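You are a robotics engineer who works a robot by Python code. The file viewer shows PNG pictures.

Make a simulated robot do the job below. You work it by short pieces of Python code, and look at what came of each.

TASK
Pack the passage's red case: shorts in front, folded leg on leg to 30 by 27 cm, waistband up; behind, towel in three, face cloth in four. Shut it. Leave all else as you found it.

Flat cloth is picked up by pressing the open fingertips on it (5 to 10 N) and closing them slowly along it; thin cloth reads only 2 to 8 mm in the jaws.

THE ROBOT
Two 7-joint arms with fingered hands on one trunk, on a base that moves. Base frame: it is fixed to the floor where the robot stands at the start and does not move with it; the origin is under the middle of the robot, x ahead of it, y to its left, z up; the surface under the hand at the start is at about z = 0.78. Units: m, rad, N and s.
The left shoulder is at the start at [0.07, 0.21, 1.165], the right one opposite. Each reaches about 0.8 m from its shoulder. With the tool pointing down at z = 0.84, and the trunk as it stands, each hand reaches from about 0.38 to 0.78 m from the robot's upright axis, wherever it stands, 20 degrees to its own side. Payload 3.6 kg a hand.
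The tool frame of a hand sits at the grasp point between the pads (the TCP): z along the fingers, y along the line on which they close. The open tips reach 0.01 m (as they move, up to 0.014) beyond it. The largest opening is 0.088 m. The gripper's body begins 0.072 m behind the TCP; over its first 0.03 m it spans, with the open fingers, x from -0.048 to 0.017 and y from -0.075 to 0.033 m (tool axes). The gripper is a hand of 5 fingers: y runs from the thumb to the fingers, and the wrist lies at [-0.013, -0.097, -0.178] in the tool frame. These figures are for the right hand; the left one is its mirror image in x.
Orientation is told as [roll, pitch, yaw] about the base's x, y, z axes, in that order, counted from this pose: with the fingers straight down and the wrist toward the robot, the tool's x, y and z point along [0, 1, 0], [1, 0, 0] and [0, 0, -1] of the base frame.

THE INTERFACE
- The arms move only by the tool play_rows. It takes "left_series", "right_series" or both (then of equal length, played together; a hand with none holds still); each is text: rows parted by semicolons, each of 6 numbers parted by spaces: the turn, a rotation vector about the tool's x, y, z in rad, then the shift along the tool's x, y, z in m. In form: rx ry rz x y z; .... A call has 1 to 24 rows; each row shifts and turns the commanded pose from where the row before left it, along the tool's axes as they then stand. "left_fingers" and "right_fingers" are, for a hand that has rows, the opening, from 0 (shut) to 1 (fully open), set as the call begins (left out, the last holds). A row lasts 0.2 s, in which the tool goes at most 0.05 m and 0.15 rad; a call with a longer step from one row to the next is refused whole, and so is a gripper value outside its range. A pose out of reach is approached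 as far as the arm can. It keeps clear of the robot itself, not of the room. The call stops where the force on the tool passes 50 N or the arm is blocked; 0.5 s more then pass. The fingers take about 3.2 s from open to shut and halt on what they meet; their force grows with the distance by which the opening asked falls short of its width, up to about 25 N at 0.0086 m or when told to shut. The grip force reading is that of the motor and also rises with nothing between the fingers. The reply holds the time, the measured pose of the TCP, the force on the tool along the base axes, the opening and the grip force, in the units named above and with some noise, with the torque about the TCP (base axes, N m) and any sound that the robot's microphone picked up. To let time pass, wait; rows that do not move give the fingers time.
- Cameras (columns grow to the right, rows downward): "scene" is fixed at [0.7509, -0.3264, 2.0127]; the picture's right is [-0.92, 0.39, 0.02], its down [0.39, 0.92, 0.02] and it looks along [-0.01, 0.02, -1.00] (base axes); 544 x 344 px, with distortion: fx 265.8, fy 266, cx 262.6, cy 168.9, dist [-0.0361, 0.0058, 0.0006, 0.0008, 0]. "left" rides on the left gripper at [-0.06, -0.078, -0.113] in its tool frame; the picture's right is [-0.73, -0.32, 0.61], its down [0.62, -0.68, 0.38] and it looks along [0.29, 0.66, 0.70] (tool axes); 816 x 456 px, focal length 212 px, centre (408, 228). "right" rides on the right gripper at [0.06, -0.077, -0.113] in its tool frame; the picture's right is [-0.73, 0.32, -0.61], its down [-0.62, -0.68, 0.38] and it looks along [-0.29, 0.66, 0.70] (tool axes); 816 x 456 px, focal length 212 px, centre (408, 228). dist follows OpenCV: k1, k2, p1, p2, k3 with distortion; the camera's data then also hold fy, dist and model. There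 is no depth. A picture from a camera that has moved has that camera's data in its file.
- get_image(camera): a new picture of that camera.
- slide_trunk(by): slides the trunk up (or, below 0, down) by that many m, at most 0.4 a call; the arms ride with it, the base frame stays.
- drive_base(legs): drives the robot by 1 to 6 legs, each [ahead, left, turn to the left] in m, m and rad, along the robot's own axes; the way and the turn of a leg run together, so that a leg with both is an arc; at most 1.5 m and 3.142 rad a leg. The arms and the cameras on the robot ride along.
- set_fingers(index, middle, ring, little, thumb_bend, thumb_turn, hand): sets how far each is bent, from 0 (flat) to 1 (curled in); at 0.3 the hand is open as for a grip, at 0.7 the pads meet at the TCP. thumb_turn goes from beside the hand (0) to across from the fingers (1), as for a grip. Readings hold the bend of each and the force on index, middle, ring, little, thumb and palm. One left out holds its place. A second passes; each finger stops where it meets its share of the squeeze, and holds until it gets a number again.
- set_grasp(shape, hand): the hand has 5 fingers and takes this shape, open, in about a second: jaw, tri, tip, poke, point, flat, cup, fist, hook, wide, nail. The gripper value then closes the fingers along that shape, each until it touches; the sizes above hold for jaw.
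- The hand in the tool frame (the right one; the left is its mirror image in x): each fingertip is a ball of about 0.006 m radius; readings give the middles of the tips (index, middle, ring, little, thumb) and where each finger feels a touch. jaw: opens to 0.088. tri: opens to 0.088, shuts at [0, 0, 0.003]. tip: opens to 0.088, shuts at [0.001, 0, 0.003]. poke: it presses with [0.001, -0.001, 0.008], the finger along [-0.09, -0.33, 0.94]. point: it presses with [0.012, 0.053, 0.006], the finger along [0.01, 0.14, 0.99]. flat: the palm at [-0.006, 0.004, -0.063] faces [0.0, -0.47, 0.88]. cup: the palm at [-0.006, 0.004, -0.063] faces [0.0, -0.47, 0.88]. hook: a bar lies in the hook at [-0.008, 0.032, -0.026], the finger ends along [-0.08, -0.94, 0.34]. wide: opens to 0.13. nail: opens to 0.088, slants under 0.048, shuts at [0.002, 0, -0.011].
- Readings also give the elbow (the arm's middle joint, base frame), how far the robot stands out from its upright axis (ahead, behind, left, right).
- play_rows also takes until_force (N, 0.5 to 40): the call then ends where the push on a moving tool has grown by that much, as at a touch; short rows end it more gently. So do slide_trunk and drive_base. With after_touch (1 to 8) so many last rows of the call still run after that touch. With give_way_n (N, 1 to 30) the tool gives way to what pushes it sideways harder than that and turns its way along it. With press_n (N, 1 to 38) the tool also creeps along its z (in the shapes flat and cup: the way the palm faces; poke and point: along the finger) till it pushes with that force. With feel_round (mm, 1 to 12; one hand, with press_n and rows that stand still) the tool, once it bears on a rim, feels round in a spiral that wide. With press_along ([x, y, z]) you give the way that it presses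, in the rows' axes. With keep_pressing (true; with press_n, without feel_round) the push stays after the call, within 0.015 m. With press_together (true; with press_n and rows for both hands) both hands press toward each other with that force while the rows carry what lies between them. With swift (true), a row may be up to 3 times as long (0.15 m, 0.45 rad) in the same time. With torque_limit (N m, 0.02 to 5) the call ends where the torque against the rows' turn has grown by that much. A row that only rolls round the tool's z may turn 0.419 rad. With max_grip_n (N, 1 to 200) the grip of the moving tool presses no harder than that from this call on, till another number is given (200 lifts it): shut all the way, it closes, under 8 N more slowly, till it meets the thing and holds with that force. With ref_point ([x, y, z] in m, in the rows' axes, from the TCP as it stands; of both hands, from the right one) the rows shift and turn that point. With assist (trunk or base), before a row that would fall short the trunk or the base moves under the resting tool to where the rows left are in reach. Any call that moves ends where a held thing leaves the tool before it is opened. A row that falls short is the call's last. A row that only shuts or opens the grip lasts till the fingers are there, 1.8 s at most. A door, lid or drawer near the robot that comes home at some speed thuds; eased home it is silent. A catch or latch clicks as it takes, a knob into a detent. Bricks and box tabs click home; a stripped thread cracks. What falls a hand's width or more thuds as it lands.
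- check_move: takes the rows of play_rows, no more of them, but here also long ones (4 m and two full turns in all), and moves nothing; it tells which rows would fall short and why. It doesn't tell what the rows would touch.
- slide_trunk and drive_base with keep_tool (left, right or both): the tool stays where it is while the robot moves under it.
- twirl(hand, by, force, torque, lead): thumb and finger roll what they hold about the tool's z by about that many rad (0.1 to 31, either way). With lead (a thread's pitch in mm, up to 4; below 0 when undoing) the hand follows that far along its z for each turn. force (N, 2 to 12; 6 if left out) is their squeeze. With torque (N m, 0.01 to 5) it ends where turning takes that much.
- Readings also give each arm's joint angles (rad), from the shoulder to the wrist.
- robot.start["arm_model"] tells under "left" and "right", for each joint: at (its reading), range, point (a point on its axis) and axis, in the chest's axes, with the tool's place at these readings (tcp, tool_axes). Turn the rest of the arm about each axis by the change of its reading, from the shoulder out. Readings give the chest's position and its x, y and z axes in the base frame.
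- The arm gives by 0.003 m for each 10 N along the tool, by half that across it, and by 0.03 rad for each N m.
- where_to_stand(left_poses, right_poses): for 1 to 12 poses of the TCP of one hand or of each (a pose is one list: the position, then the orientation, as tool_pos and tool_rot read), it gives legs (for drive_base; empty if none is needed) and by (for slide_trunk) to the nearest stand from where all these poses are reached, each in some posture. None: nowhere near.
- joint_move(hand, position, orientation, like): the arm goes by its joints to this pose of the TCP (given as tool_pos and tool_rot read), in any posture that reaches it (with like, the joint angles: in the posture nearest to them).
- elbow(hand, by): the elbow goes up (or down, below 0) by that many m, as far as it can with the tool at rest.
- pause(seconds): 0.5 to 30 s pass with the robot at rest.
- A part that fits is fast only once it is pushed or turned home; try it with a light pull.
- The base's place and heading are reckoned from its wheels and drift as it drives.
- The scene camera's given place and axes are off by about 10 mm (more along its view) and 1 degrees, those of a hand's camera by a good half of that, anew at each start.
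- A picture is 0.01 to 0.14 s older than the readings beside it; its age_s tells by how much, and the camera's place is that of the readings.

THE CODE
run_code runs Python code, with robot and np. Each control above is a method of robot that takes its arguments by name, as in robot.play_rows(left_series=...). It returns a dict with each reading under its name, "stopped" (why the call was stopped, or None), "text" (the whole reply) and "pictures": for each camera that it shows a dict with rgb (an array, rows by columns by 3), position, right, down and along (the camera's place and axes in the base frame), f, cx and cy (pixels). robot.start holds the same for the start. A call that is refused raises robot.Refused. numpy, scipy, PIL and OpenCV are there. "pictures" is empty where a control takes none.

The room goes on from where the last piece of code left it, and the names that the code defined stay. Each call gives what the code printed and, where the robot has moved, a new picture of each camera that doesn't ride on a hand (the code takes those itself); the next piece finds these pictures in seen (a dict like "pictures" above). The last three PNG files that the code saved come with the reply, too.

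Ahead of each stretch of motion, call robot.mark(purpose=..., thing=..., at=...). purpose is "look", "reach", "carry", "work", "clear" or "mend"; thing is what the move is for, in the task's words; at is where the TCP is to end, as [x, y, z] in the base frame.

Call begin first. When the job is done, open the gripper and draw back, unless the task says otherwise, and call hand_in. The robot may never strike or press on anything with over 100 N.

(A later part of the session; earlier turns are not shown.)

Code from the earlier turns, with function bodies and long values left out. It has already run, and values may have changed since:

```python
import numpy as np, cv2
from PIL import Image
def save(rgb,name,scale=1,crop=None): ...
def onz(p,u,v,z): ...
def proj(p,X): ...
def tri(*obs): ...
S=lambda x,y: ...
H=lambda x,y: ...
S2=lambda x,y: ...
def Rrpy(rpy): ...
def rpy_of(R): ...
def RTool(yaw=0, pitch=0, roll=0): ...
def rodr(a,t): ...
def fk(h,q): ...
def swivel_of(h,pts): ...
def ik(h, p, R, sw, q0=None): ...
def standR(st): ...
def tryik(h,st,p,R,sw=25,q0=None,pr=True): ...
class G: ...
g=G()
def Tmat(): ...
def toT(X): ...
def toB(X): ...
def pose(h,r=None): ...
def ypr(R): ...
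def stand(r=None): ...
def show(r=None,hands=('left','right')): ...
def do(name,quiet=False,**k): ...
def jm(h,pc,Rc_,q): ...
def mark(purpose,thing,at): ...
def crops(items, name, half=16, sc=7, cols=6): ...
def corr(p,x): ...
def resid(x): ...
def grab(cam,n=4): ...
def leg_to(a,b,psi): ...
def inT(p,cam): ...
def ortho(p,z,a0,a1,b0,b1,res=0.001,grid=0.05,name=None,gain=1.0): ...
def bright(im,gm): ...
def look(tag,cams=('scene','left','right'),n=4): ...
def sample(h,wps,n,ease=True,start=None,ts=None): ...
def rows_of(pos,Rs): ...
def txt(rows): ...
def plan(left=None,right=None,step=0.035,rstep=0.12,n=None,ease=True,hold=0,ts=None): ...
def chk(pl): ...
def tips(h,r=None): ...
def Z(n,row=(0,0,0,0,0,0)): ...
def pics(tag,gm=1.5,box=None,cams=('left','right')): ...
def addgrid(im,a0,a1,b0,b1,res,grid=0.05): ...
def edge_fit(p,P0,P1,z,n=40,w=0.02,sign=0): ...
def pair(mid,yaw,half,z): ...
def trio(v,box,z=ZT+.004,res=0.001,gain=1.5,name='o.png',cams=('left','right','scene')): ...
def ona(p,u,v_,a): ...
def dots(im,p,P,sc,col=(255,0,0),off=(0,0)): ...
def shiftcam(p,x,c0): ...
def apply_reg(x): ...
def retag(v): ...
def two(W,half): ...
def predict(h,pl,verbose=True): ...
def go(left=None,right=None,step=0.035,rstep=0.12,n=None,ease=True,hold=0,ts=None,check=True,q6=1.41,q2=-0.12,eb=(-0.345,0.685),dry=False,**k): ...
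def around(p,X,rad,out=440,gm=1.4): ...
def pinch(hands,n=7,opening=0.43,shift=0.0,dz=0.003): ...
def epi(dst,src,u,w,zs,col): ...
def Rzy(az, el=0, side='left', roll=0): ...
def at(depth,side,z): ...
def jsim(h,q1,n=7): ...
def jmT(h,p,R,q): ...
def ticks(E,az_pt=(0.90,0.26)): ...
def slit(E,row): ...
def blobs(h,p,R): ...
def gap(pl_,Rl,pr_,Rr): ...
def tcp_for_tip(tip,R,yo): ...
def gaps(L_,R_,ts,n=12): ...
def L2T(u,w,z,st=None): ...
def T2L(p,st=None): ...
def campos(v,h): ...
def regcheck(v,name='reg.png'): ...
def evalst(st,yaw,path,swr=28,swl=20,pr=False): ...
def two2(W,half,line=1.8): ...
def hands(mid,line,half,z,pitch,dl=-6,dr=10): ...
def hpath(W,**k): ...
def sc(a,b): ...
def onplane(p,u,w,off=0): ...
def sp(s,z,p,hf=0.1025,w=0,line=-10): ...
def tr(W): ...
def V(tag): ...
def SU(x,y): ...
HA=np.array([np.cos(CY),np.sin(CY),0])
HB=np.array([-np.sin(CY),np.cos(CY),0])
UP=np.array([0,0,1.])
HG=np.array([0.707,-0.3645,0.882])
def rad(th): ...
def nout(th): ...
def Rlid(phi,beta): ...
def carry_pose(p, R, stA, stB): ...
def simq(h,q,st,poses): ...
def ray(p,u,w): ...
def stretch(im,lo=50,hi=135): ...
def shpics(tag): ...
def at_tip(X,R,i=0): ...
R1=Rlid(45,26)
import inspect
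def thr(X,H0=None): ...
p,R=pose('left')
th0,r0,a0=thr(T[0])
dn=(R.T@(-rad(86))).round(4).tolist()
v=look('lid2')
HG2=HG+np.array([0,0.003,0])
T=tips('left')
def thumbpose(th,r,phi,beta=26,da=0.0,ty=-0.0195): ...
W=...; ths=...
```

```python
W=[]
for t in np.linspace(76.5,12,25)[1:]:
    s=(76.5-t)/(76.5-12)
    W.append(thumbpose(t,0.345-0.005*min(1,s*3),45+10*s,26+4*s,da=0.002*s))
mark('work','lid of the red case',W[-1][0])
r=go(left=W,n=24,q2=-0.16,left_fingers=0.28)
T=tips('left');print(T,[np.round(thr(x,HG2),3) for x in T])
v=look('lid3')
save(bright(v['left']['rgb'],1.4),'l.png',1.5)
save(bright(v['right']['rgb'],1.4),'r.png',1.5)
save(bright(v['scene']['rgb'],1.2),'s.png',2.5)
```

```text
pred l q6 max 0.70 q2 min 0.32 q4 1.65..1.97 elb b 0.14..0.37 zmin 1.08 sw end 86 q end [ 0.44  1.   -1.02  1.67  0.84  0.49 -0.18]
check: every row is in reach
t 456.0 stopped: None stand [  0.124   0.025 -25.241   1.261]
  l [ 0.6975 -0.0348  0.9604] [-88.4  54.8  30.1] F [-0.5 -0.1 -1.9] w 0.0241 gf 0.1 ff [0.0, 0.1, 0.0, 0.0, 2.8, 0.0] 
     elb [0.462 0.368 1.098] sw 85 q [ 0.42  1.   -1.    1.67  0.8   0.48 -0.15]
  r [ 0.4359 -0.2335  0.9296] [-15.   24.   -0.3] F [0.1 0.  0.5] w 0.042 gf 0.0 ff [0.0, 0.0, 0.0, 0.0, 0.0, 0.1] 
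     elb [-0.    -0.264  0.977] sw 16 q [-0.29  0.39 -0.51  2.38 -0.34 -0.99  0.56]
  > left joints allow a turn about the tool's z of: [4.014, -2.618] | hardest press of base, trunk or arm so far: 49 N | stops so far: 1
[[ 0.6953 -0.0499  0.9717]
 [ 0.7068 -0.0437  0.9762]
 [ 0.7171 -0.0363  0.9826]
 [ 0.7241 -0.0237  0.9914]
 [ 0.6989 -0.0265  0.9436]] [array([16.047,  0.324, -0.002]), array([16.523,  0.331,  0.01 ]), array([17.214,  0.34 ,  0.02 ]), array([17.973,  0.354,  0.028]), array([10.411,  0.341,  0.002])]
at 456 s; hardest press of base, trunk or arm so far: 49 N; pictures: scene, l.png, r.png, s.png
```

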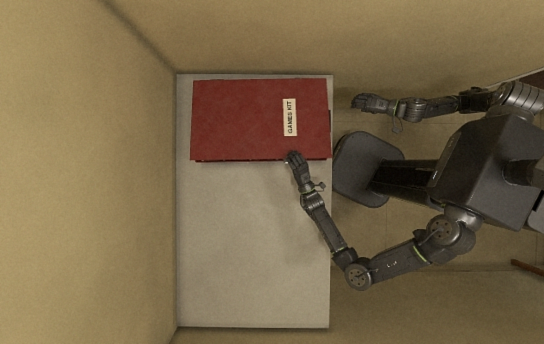

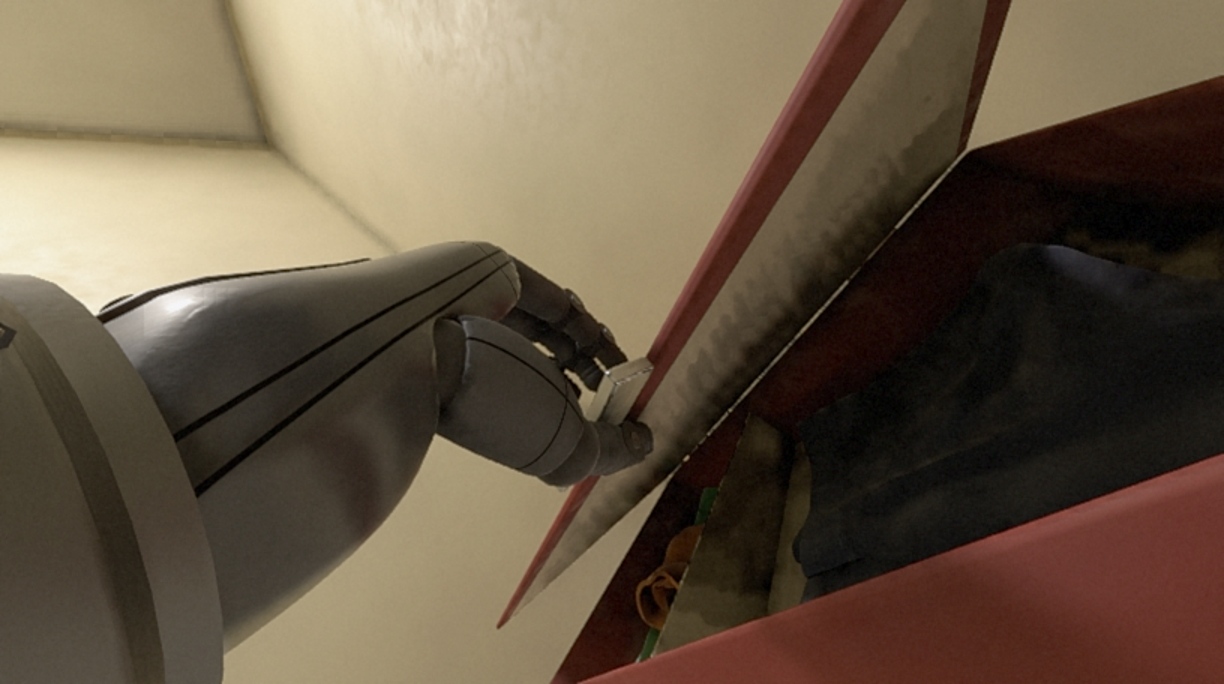

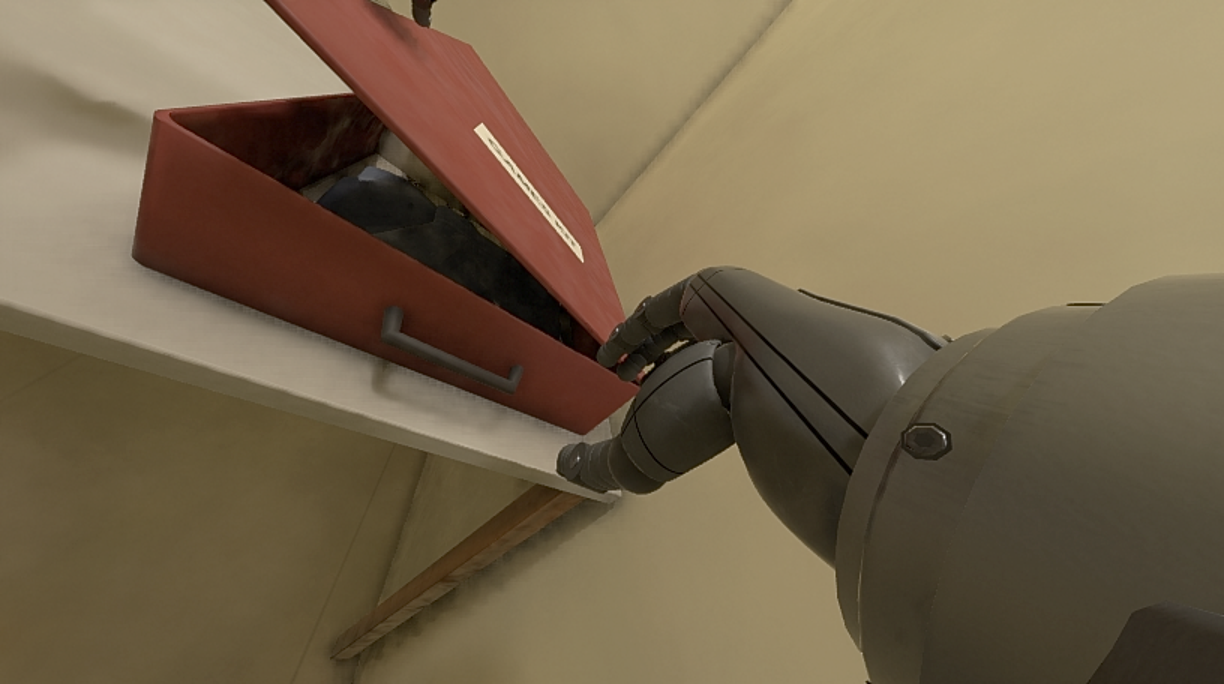

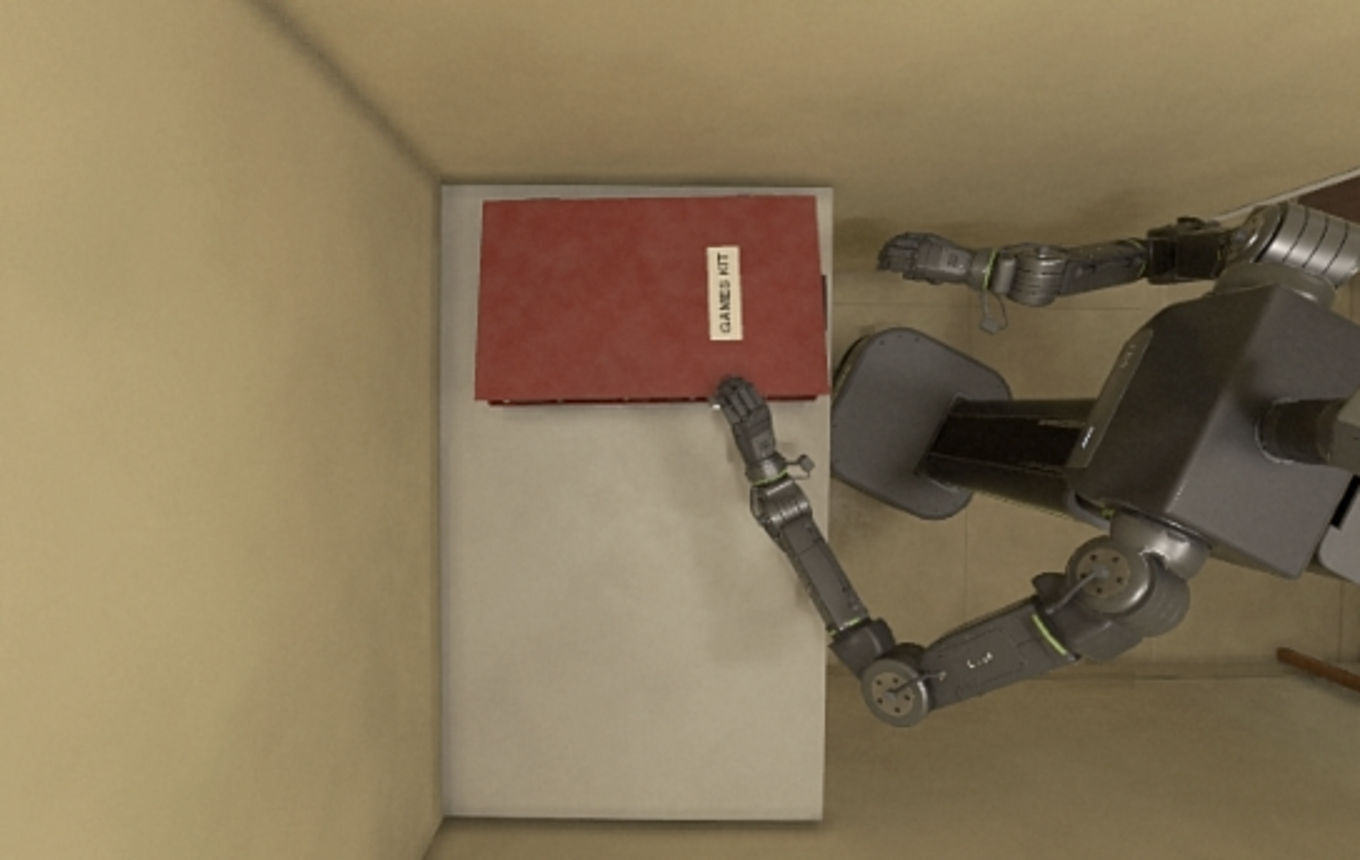

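```python
v=V('lid3');c=v['left']
print(c['position'])
im=bright(c['rgb'],1.6)
crop=im[200:340,350:490];Image.fromarray(cv2.resize(crop,None,fx=7,fy=7,interpolation=cv2.INTER_CUBIC)).save('a.png')
crop=im[280:456,400:816];Image.fromarray(cv2.resize(crop,None,fx=3,fy=3,interpolation=cv2.INTER_CUBIC)).save('b.png')
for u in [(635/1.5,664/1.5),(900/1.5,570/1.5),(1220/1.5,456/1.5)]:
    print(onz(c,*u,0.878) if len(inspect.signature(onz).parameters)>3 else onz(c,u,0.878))
print(proj(c,tips('left')))
print(g.last['text'])
```

```text
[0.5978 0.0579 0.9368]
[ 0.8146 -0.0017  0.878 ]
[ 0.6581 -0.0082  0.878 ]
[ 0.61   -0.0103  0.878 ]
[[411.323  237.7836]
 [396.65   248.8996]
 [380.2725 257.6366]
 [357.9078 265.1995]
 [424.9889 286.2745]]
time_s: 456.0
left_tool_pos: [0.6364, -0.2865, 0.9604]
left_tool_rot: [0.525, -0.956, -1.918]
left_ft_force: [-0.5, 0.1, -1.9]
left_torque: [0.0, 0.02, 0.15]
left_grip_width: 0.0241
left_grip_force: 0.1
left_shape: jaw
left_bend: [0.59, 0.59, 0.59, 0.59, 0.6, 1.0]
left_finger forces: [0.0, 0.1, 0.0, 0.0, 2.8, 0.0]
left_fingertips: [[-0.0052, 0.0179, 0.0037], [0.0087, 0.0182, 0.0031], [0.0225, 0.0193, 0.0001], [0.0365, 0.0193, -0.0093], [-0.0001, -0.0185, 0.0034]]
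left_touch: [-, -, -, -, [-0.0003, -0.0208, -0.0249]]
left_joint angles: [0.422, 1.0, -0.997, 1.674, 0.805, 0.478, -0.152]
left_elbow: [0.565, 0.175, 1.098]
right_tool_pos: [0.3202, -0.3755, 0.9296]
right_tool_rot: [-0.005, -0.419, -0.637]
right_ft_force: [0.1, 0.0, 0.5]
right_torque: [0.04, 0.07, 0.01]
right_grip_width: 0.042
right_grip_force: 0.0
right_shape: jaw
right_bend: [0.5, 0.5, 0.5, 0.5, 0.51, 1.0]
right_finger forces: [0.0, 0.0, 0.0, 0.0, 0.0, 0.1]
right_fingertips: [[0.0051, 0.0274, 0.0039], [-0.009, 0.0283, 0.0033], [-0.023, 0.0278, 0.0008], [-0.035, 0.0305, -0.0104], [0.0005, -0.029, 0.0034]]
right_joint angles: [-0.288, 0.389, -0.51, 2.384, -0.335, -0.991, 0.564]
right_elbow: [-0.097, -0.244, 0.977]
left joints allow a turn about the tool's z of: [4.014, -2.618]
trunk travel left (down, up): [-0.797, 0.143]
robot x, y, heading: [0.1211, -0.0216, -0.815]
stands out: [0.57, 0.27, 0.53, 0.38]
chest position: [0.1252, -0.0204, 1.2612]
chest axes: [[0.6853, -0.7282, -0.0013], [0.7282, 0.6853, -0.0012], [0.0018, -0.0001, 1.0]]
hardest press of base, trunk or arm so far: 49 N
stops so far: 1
at 456 s; hardest press of base, trunk or arm so far: 49 N; pictures: a.png, b.png
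```

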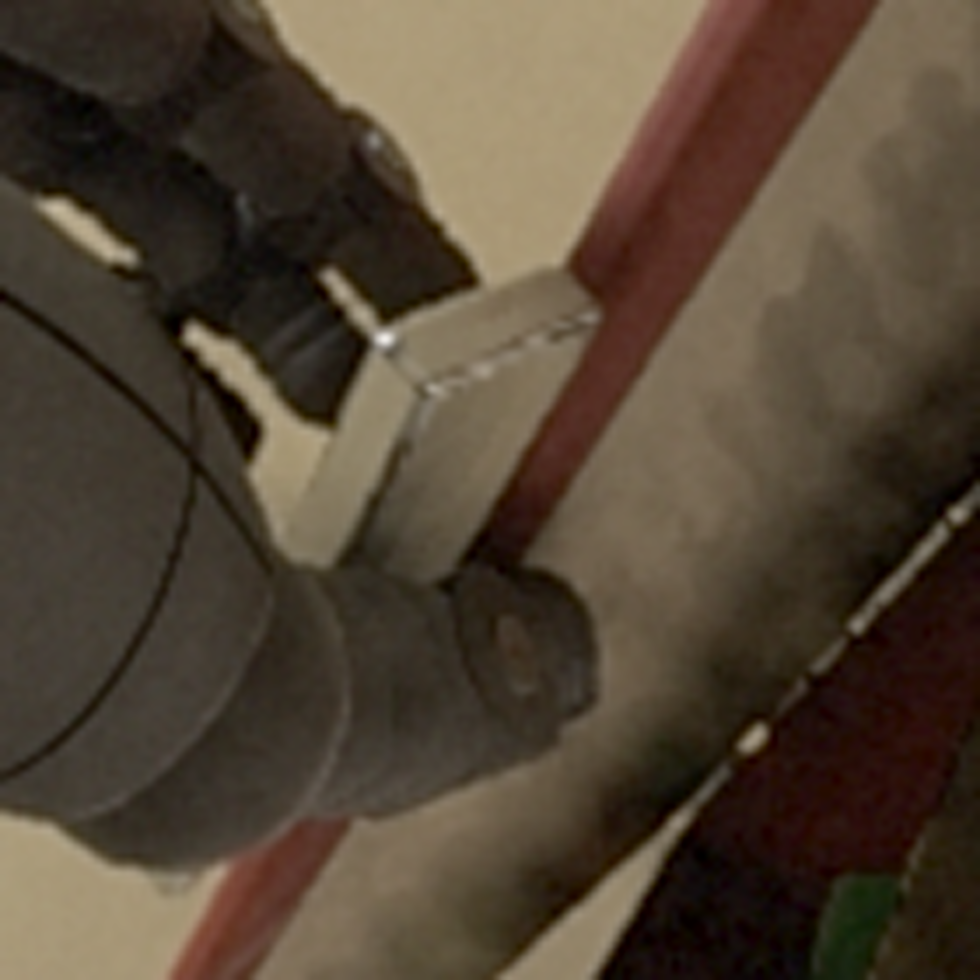

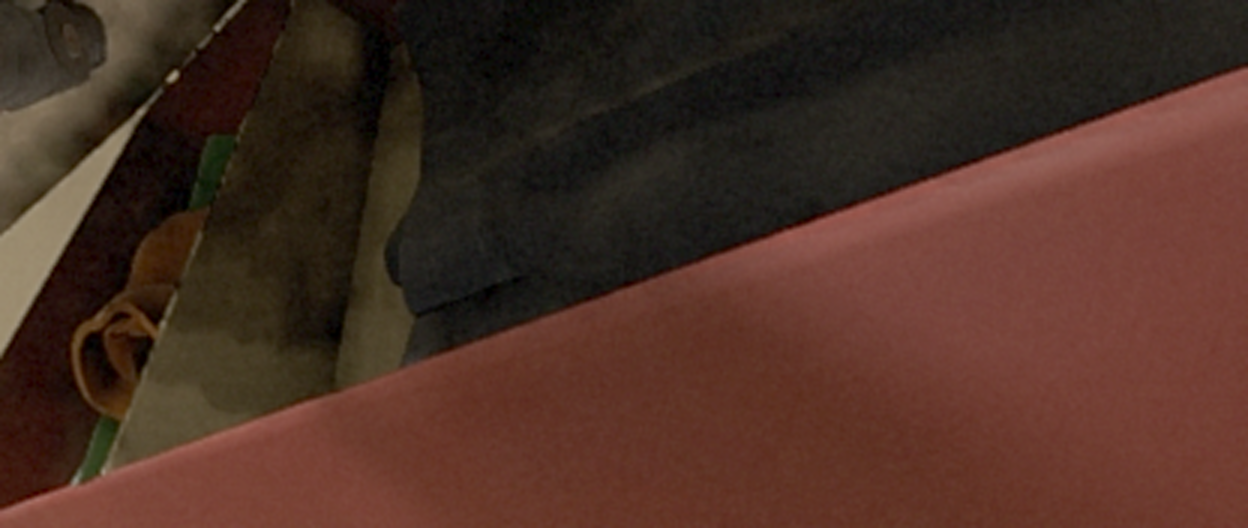

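```python
p,R=pose('left')
C=p+R@np.array([-0.0003,-0.0208,-0.0249]);print('contact',C,thr(C,HG2))
for dv in (0,5):
    o,d=ray(c,410.7,256.4-dv)
    A=np.stack([d,-HA],1);s=np.linalg.lstsq(A,C-o,rcond=None)[0];P=o+d*s[0];print('corner',P,'miss',np.linalg.norm(P-(C+HA*s[1])))
    for u in [(435.7,245.4),(405,248.6),(430.7,238.3)]:
        o,d2=ray(c,u[0],u[1]-dv);Q=o+d2*((P-o)@HA)/(d2@HA);print('  ',Q,np.round(thr(Q,HG2),4))
    # hinge line seen as the bright slit, and rim
    for u in [(960/1.5,158/1.5),(800/1.5,335/1.5),(686/1.5,459/1.5)]:
        o,d2=ray(c,u[0],u[1]-dv);Q=o+d2*((HG2-o)@HB)/(d2@HB);print('  slit',Q)
```

```text
contact [ 0.6839 -0.0057  0.9557] (np.float64(11.692905220922), np.float64(0.36389831411086837), np.float64(-0.011882164569572024))
corner [ 0.6653 -0.0067  0.9543] miss 0.0014843609046436123
   [ 0.6659 -0.0237  0.9499] [11.3294  0.3457 -0.0305]
   [ 0.6654 -0.0084  0.9588] [12.2366  0.3625 -0.0305]
   [ 0.6659 -0.026   0.9543] [12.1283  0.3443 -0.0305]
  slit [ 0.5631 -0.366   0.8696]
  slit [ 0.7648 -0.3597  0.8684]
  slit [ 1.0657 -0.3502  0.869 ]
corner [ 0.6627 -0.0065  0.9553] miss 0.0004911197864231607
   [ 0.6632 -0.0236  0.9511] [11.5243  0.3461 -0.0332]
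   [ 0.6627 -0.0083  0.9598] [12.3746  0.3629 -0.0332]
   [ 0.6633 -0.026   0.9556] [12.3247  0.3446 -0.0332]
  slit [ 0.5588 -0.3662  0.8736]
  slit [ 0.7569 -0.3599  0.8742]
  slit [ 1.0505 -0.3507  0.8774]
at 456 s; hardest press of base, trunk or arm so far: 49 N; pictures: none, as the robot has not moved
```

```python
Rf=Rlid(55,30)
def tp(rb,z,da=0.003):
    X=HG2+HB*rb+HA*da;X[2]=z
    return X-Rf@np.array([0,-0.0185,0.0034]),Rf
T=tips('left');print((T[4]-HG2)@HB)
W=[tp(0.343,0.928),tp(0.351,0.905),tp(0.356,0.885),tp(0.3565,0.872),tp(0.3565,0.852)]
mark('work','lid of the red case',W[-1][0]+np.array([0,0,0.008]))
r=go(left=W,n=22,ease=False,q2=-0.16,until_force=7)
T=tips('left');print(T,(T-HG2)@HB)
print([x for x in r['text'].split('\n') if 'touch' in x or 'sound' in x or 'heard' in x])
v=look('lid4')
save(bright(v['left']['rgb'],1.4),'l.png',1.5)
save(bright(v['right']['rgb'],1.4),'r.png',1.5)
```

```text
0.335048516560981
 pred l q6 max 0.74 q2 min 0.87 q4 1.33..1.66 elb b 0.34..0.37 zmin 1.07 sw end 90 q end [ 0.42  0.87 -1.12  1.33  0.67  0.74 -0.06]
check: every row is in reach
t 461.0 stopped: stopped in row 22 (left hand): the force on the tool changed by as much as was asked; the commanded pose now lies on the row's line, as far along as the tool got stand [  0.124   0.025 -25.244   1.261]
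  l [ 0.6969 -0.0146  0.8813] [-87.8  55.7  30. ] F [-0.5 -1.2  2.3] w 0.0244 gf 0.0 ff [3.4, 0.0, 0.0, 0.0, 0.0, 0.1] 
     elb [0.459 0.344 1.071] sw 91 q [ 0.42  0.89 -1.12  1.38  0.71  0.73 -0.09]
  r [ 0.4356 -0.2339  0.9295] [-15.   24.1  -0.3] F [-0.3  0.7  0.4] w 0.042 gf 0.1 ff [0.0, 0.0, 0.1, 0.1, 0.0, 0.0] 
     elb [-0.    -0.264  0.977] sw 16 q [-0.29  0.39 -0.51  2.38 -0.33 -0.99  0.56]
  > left joints allow a turn about the tool's z of: [2.443, -2.443] | hardest press of base, trunk or arm so far: 49 N | stops so far: 1 | stopped in row 22 (left hand): the force on the tool changed by as much as was asked; the commanded pose now lies on the row's line, as far along as the tool got
[[ 0.6951 -0.0299  0.8933]
 [ 0.7062 -0.0233  0.898 ]
 [ 0.7165 -0.0155  0.9035]
 [ 0.7235 -0.0027  0.9121]
 [ 0.6974 -0.0054  0.8646]] [0.3318 0.338  0.3455 0.3581 0.3562]
['left_touch: [[-0.0061, 0.0148, 0.0056], -, -, -, -]']
at 461 s; hardest press of base, trunk or arm so far: 49 N; pictures: scene, l.png, r.png
```

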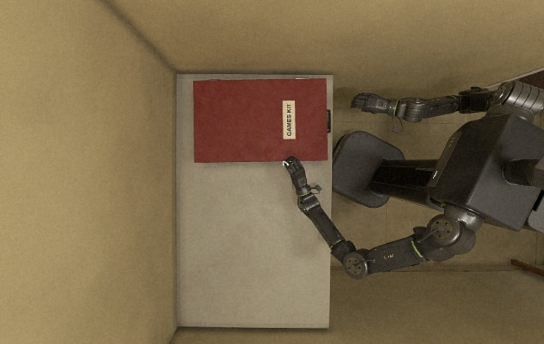

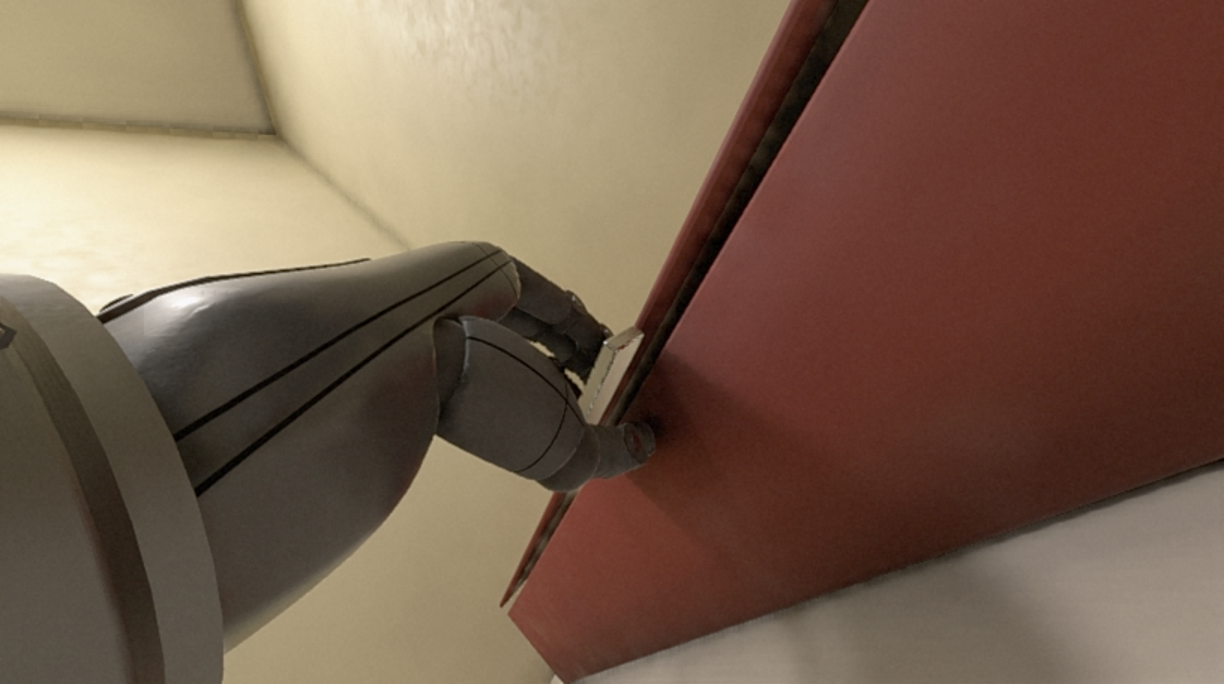

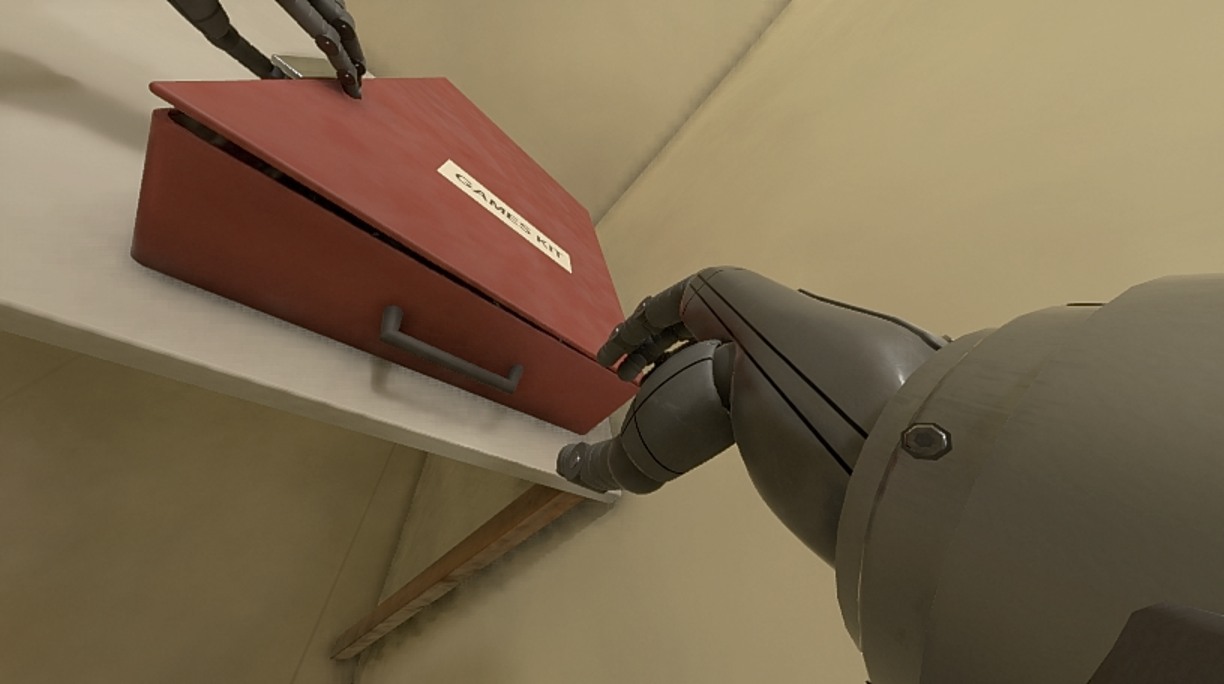

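```python
p,R=pose('left')
W=[(p+np.array([0,0,-0.018]),Rf)]
mark('work','lid of the red case',p+np.array([0,0,-0.012]))
r=go(left=W,n=12,ease=False,q2=-0.16,until_force=16)
T=tips('left');print(T,(T-HG2)@HB)
print([x for x in r['text'].split('\n') if 'touch' in x or 'sound' in x or 'heard' in x or 'click' in x])
v=look('lid5')
save(bright(v['left']['rgb'],1.4),'l.png',1.5)
save(bright(v['right']['rgb'],1.4),'r.png',1.5)
```

```text
pred l q6 max 0.76 q2 min 0.85 q4 1.30..1.37 elb b 0.34..0.34 zmin 1.07 sw end 91 q end [ 0.43  0.85 -1.15  1.3   0.68  0.76 -0.06]
check: every row is in reach
t 464.0 stopped: None stand [  0.122   0.025 -25.244   1.261]
  l [ 0.6963 -0.0136  0.8695] [-88.5  55.5  30.4] F [ 1.2  0.9 17. ] w 0.0283 gf 0.0 ff [15.3, 1.5, 0.0, 0.0, 0.0, 0.0] 
     elb [0.46  0.336 1.066] sw 91 q [ 0.43  0.86 -1.14  1.31  0.68  0.76 -0.06]
  r [ 0.4343 -0.2336  0.9301] [-15.   24.2  -0.3] F [-0.3  0.7  0.6] w 0.042 gf 0.0 ff [0.0, 0.0, 0.0, 0.1, 0.1, 0.0] 
     elb [-0.    -0.264  0.977] sw 16 q [-0.29  0.39 -0.51  2.38 -0.33 -0.99  0.56]
  > left joints allow a turn about the tool's z of: [2.443, -2.443] | heard: click | hardest press of base, trunk or arm so far: 49 N | stops so far: 1
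[[ 0.6944 -0.0295  0.8857]
 [ 0.7057 -0.0232  0.8862]
 [ 0.7158 -0.0147  0.8918]
 [ 0.7228 -0.0019  0.9004]
 [ 0.6969 -0.0043  0.8528]] [0.3322 0.3381 0.3464 0.3589 0.3574]
['left_touch: [[-0.006, 0.0202, 0.0058], [0.0072, 0.0172, 0.0084], -, -, -]', 'heard: click']
at 464 s; hardest press of base, trunk or arm so far: 49 N; pictures: scene, l.png, r.png
```

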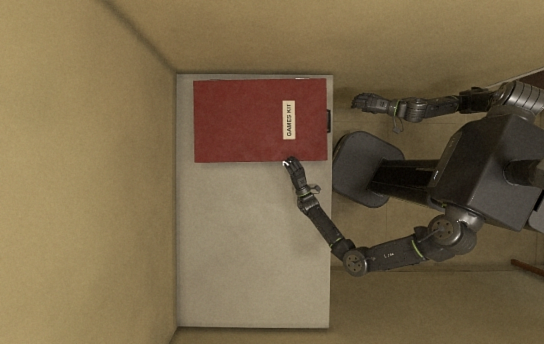

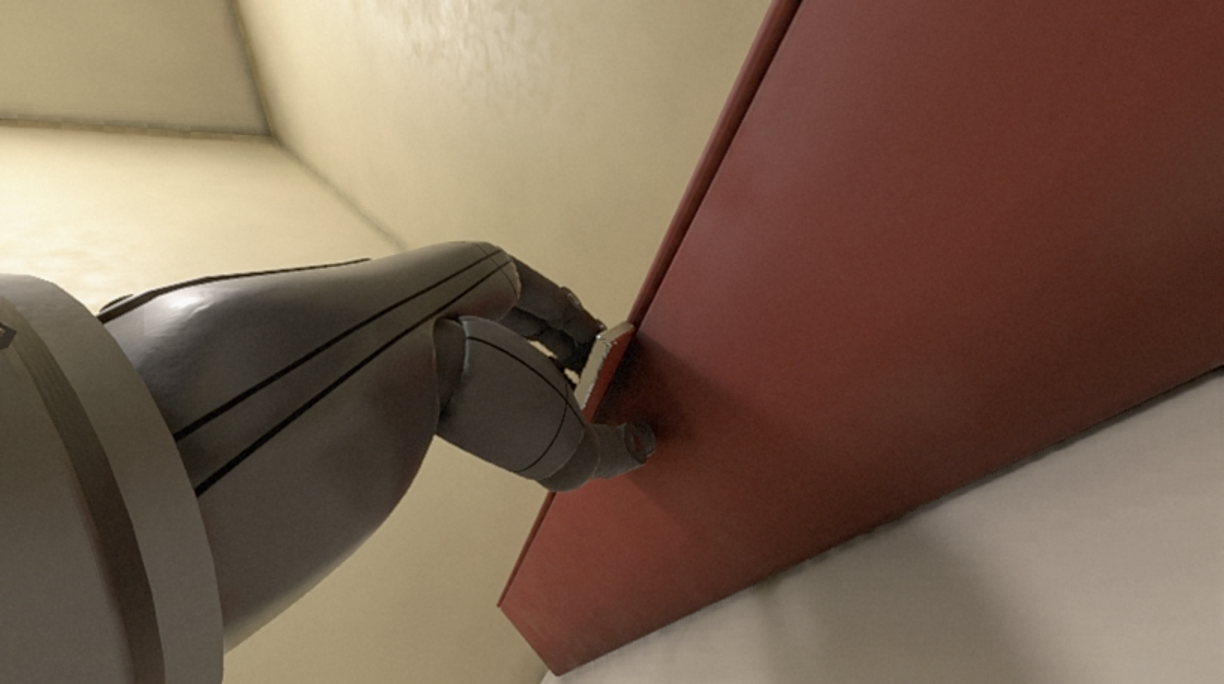

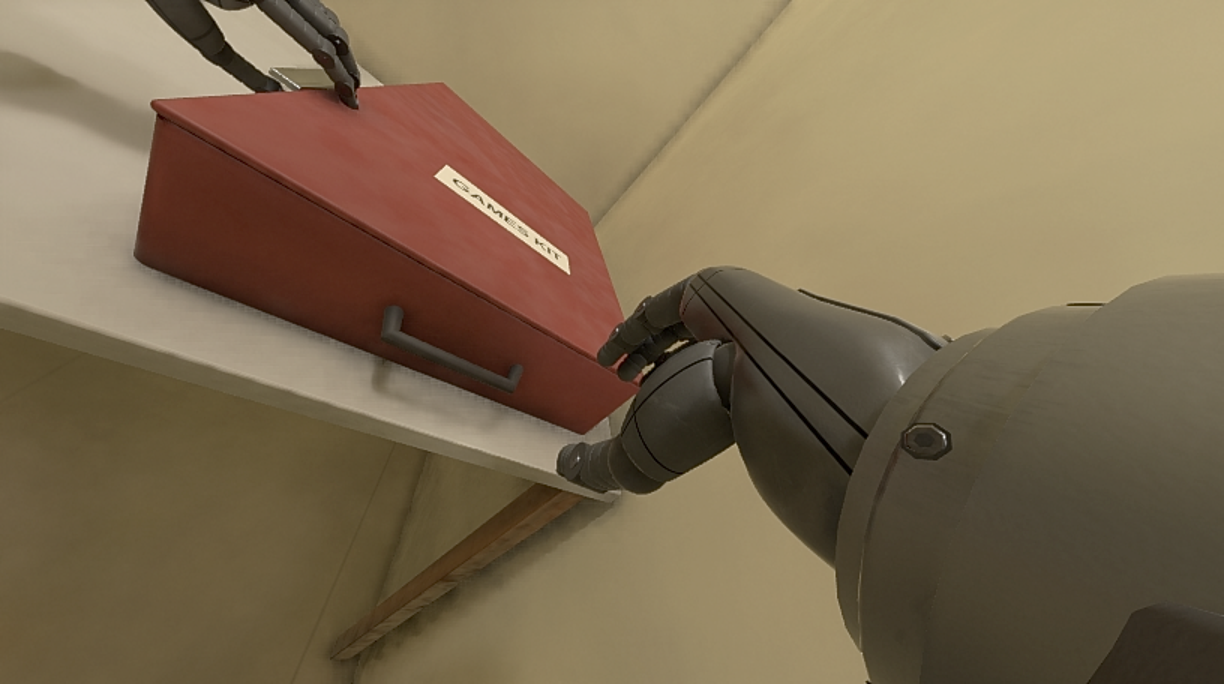

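```python
p,R=pose('left')
W=[(p+np.array([0,0.001,0.013]),R),(p+np.array([-0.003,0.02,0.017]),R),(p+np.array([-0.012,0.06,0.025]),R),(p+np.array([-0.05,0.13,0.06]),R),(p+np.array([-0.09,0.17,0.09]),R)]
mark('clear','lid of the red case',W[-1][0])
pl=plan(W,None,n=14);rows=np.array([[float(x) for x in r.split()] for r in pl['left_series'].split(';')]);print(np.cumsum(rows[:,3:]@R.T,0).round(3))
o=predict('left',pl);print(o[-1].round(2));chk(pl)
```

```text
[[-0.     0.001  0.011]
 [-0.001  0.008  0.015]
 [-0.004  0.025  0.018]
 [-0.007  0.041  0.021]
 [-0.012  0.059  0.025]
 [-0.018  0.076  0.03 ]
 [-0.026  0.093  0.038]
 [-0.035  0.109  0.047]
 [-0.045  0.124  0.056]
 [-0.055  0.137  0.064]
 [-0.065  0.148  0.072]
 [-0.074  0.157  0.079]
 [-0.083  0.164  0.085]
 [-0.09   0.17   0.09 ]]
 pred l q6 max 1.08 q2 min 0.89 q4 1.36..1.82 elb b 0.34..0.46 zmin 1.07 sw end 136 q end [ 0.07  1.52 -1.12  1.82  0.93  1.08 -0.21]
[  0.42   0.46   1.22 135.69   0.07   1.52  -1.12   1.82   0.93   1.08  -0.21   0.52   0.34   0.97]
check: every row is in reach
at 464 s; hardest press of base, trunk or arm so far: 49 N; pictures: scene
```

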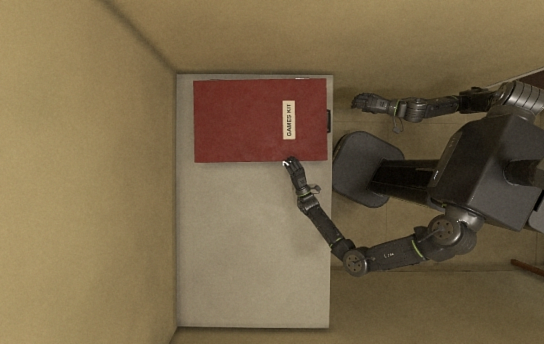

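```python
for ph,be in ((50,50),(45,55),(55,55),(35,50)):
    W=[(p+np.array([0,0.001,0.013]),R),(p+np.array([-0.003,0.02,0.017]),R),(p+np.array([-0.012,0.06,0.025]),Rlid(55+(ph-55)*.15,30+(be-30)*.15)),(p+np.array([-0.035,0.11,0.05]),Rlid(55+(ph-55)*.6,30+(be-30)*.6)),(p+np.array([-0.06,0.15,0.08]),Rlid(ph,be))]
    pl=plan(W,None,n=14);o=predict('left',pl);print(ph,be,o[-1].round(2));chk(pl)
```

```text
pred l q6 max 0.98 q2 min 0.89 q4 1.36..1.90 elb b 0.34..0.45 zmin 1.07 sw end 124 q end [-0.12  1.38 -0.89  1.9   1.21  0.98 -0.75]
50 50 [  0.41   0.45   1.18 124.39  -0.12   1.38  -0.89   1.9    1.21   0.98  -0.75   0.5    0.29   0.96]
check: every row is in reach
 pred l q6 max 0.95 q2 min 0.89 q4 1.36..1.95 elb b 0.34..0.45 zmin 1.07 sw end 123 q end [-0.18  1.38 -0.83  1.95  1.31  0.95 -0.96]
45 55 [  0.4    0.45   1.18 123.05  -0.18   1.38  -0.83   1.95   1.31   0.95  -0.96   0.49   0.28   0.96]
check: every row is in reach
 pred l q6 max 1.07 q2 min 0.89 q4 1.36..1.86 elb b 0.34..0.45 zmin 1.07 sw end 121 q end [-0.16  1.3  -0.85  1.86  1.21  1.07 -0.8 ]
55 55 [  0.4    0.45   1.16 120.71  -0.16   1.3   -0.85   1.86   1.21   1.07  -0.8    0.49   0.28   0.94]
check: every row is in reach
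 pred l q6 max 0.77 q2 min 0.89 q4 1.36..2.04 elb b 0.34..0.46 zmin 1.07 sw end 126 q end [-0.13  1.5  -0.85  2.04  1.4   0.77 -1.02]
35 50 [  0.41   0.46   1.22 125.81  -0.13   1.5   -0.85   2.04   1.4    0.77  -1.02   0.5    0.28   1.  ]
check: every row is in reach
at 464 s; hardest press of base, trunk or arm so far: 49 N; pictures: scene
```

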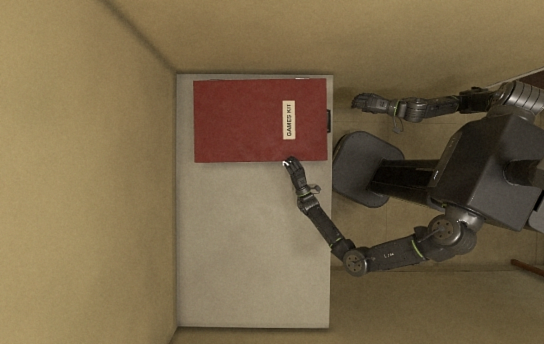

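```python
W=[(p+np.array([0,0.001,0.013]),R),(p+np.array([-0.002,0.02,0.017]),R),(p+np.array([-0.008,0.06,0.025]),R),(p+np.array([-0.02,0.105,0.06]),R),(p+np.array([-0.03,0.135,0.10]),R)]
mark('clear','lid of the red case',W[-1][0])
r=go(left=W,n=14,q2=-0.16,left_fingers=1.0)
print([x for x in r['text'].split('\n') if 'touch' in x or 'heard' in x])
v=look('end')
save(bright(v['left']['rgb'],1.4),'l.png',1.5)
save(bright(v['right']['rgb'],1.4),'r.png',1.5)
save(bright(v['scene']['rgb'],1.2),'s.png',2.5)
```

```text
pred l q6 max 0.90 q2 min 0.88 q4 1.36..1.72 elb b 0.34..0.44 zmin 1.07 sw end 119 q end [ 0.24  1.4  -1.07  1.72  0.85  0.9  -0.05]
check: every row is in reach
t 468.1 stopped: None stand [  0.124   0.025 -25.244   1.261]
  l [0.6683 0.1178 0.9658] [-88.1  54.5  29.9] F [-0.8 -1.9  0. ] w 0.0823 gf 0.1 ff [0.0, 0.1, 0.1, 0.0, 0.0, 0.0] 
     elb [0.431 0.441 1.188] sw 118 q [ 0.22  1.4  -1.04  1.73  0.84  0.87 -0.05]
  r [ 0.436  -0.2337  0.9296] [-15.   24.1  -0.3] F [-0.1  0.6  0.2] w 0.042 gf 0.0 ff [0.1, 0.0, 0.0, 0.1, 0.1, 0.0] 
     elb [-0.    -0.264  0.977] sw 16 q [-0.29  0.39 -0.51  2.38 -0.33 -0.99  0.56]
  > left joints allow a turn about the tool's z of: [3.665, -1.92] | hardest press of base, trunk or arm so far: 49 N | stops so far: 1
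[]
at 468 s; hardest press of base, trunk or arm so far: 49 N; pictures: scene, l.png, r.png, s.png
```

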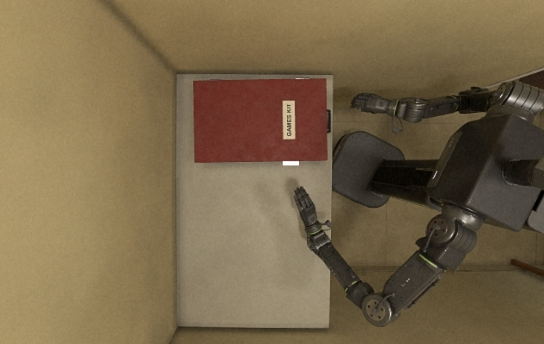

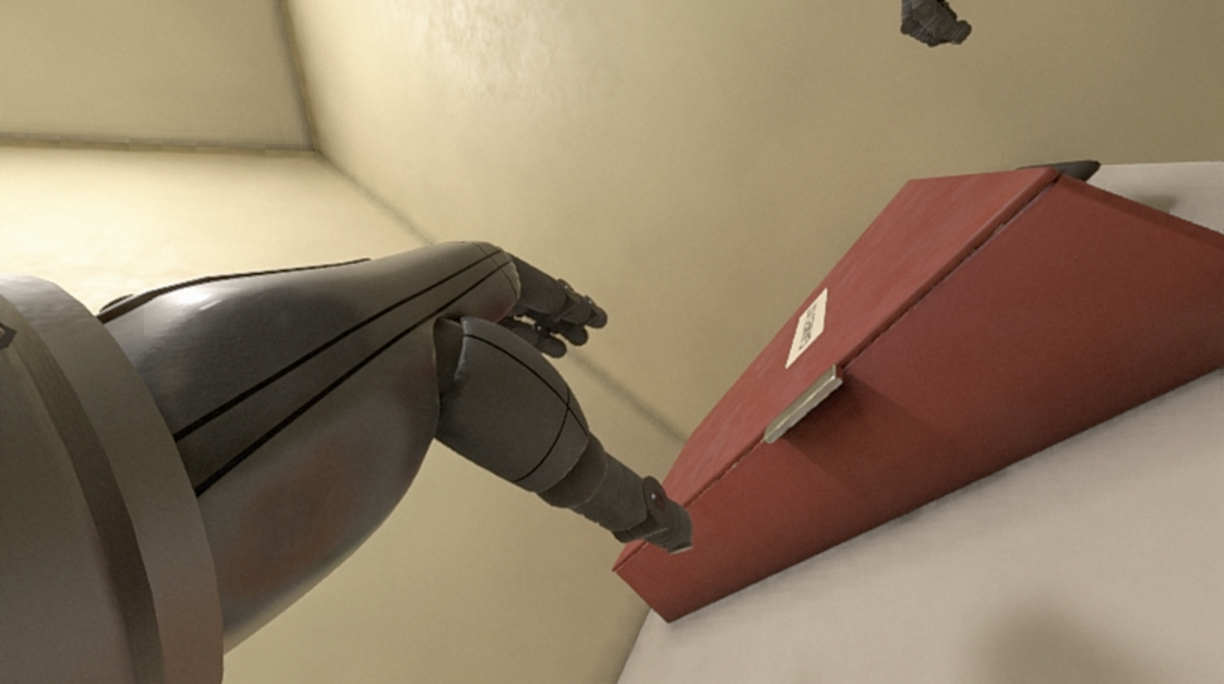

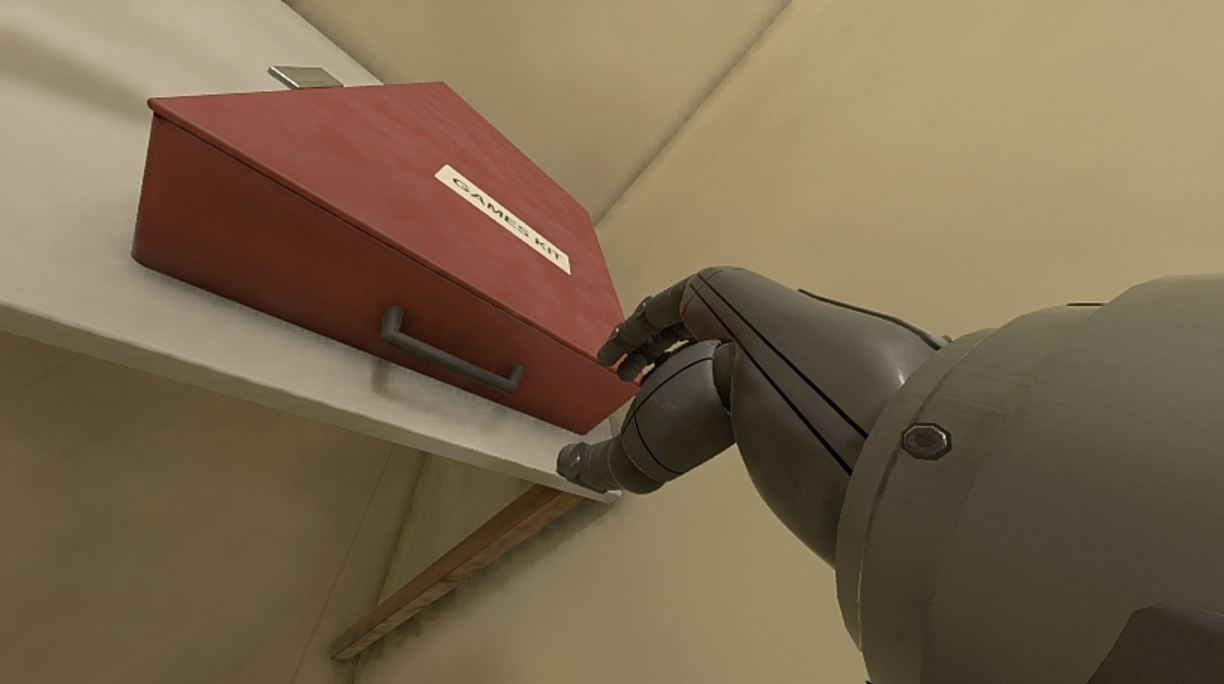

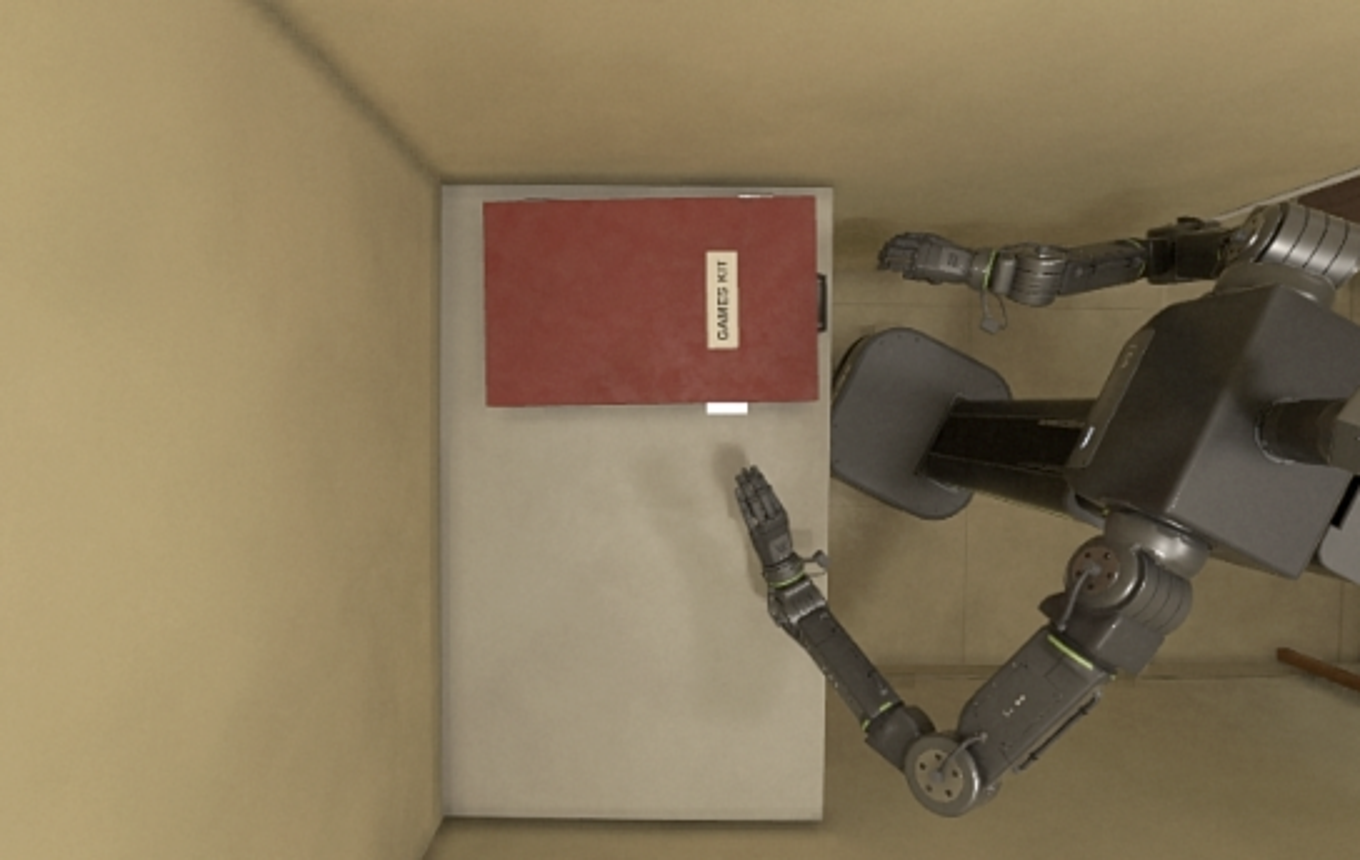

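Request:
hand_in()

```text
Handed in.
```

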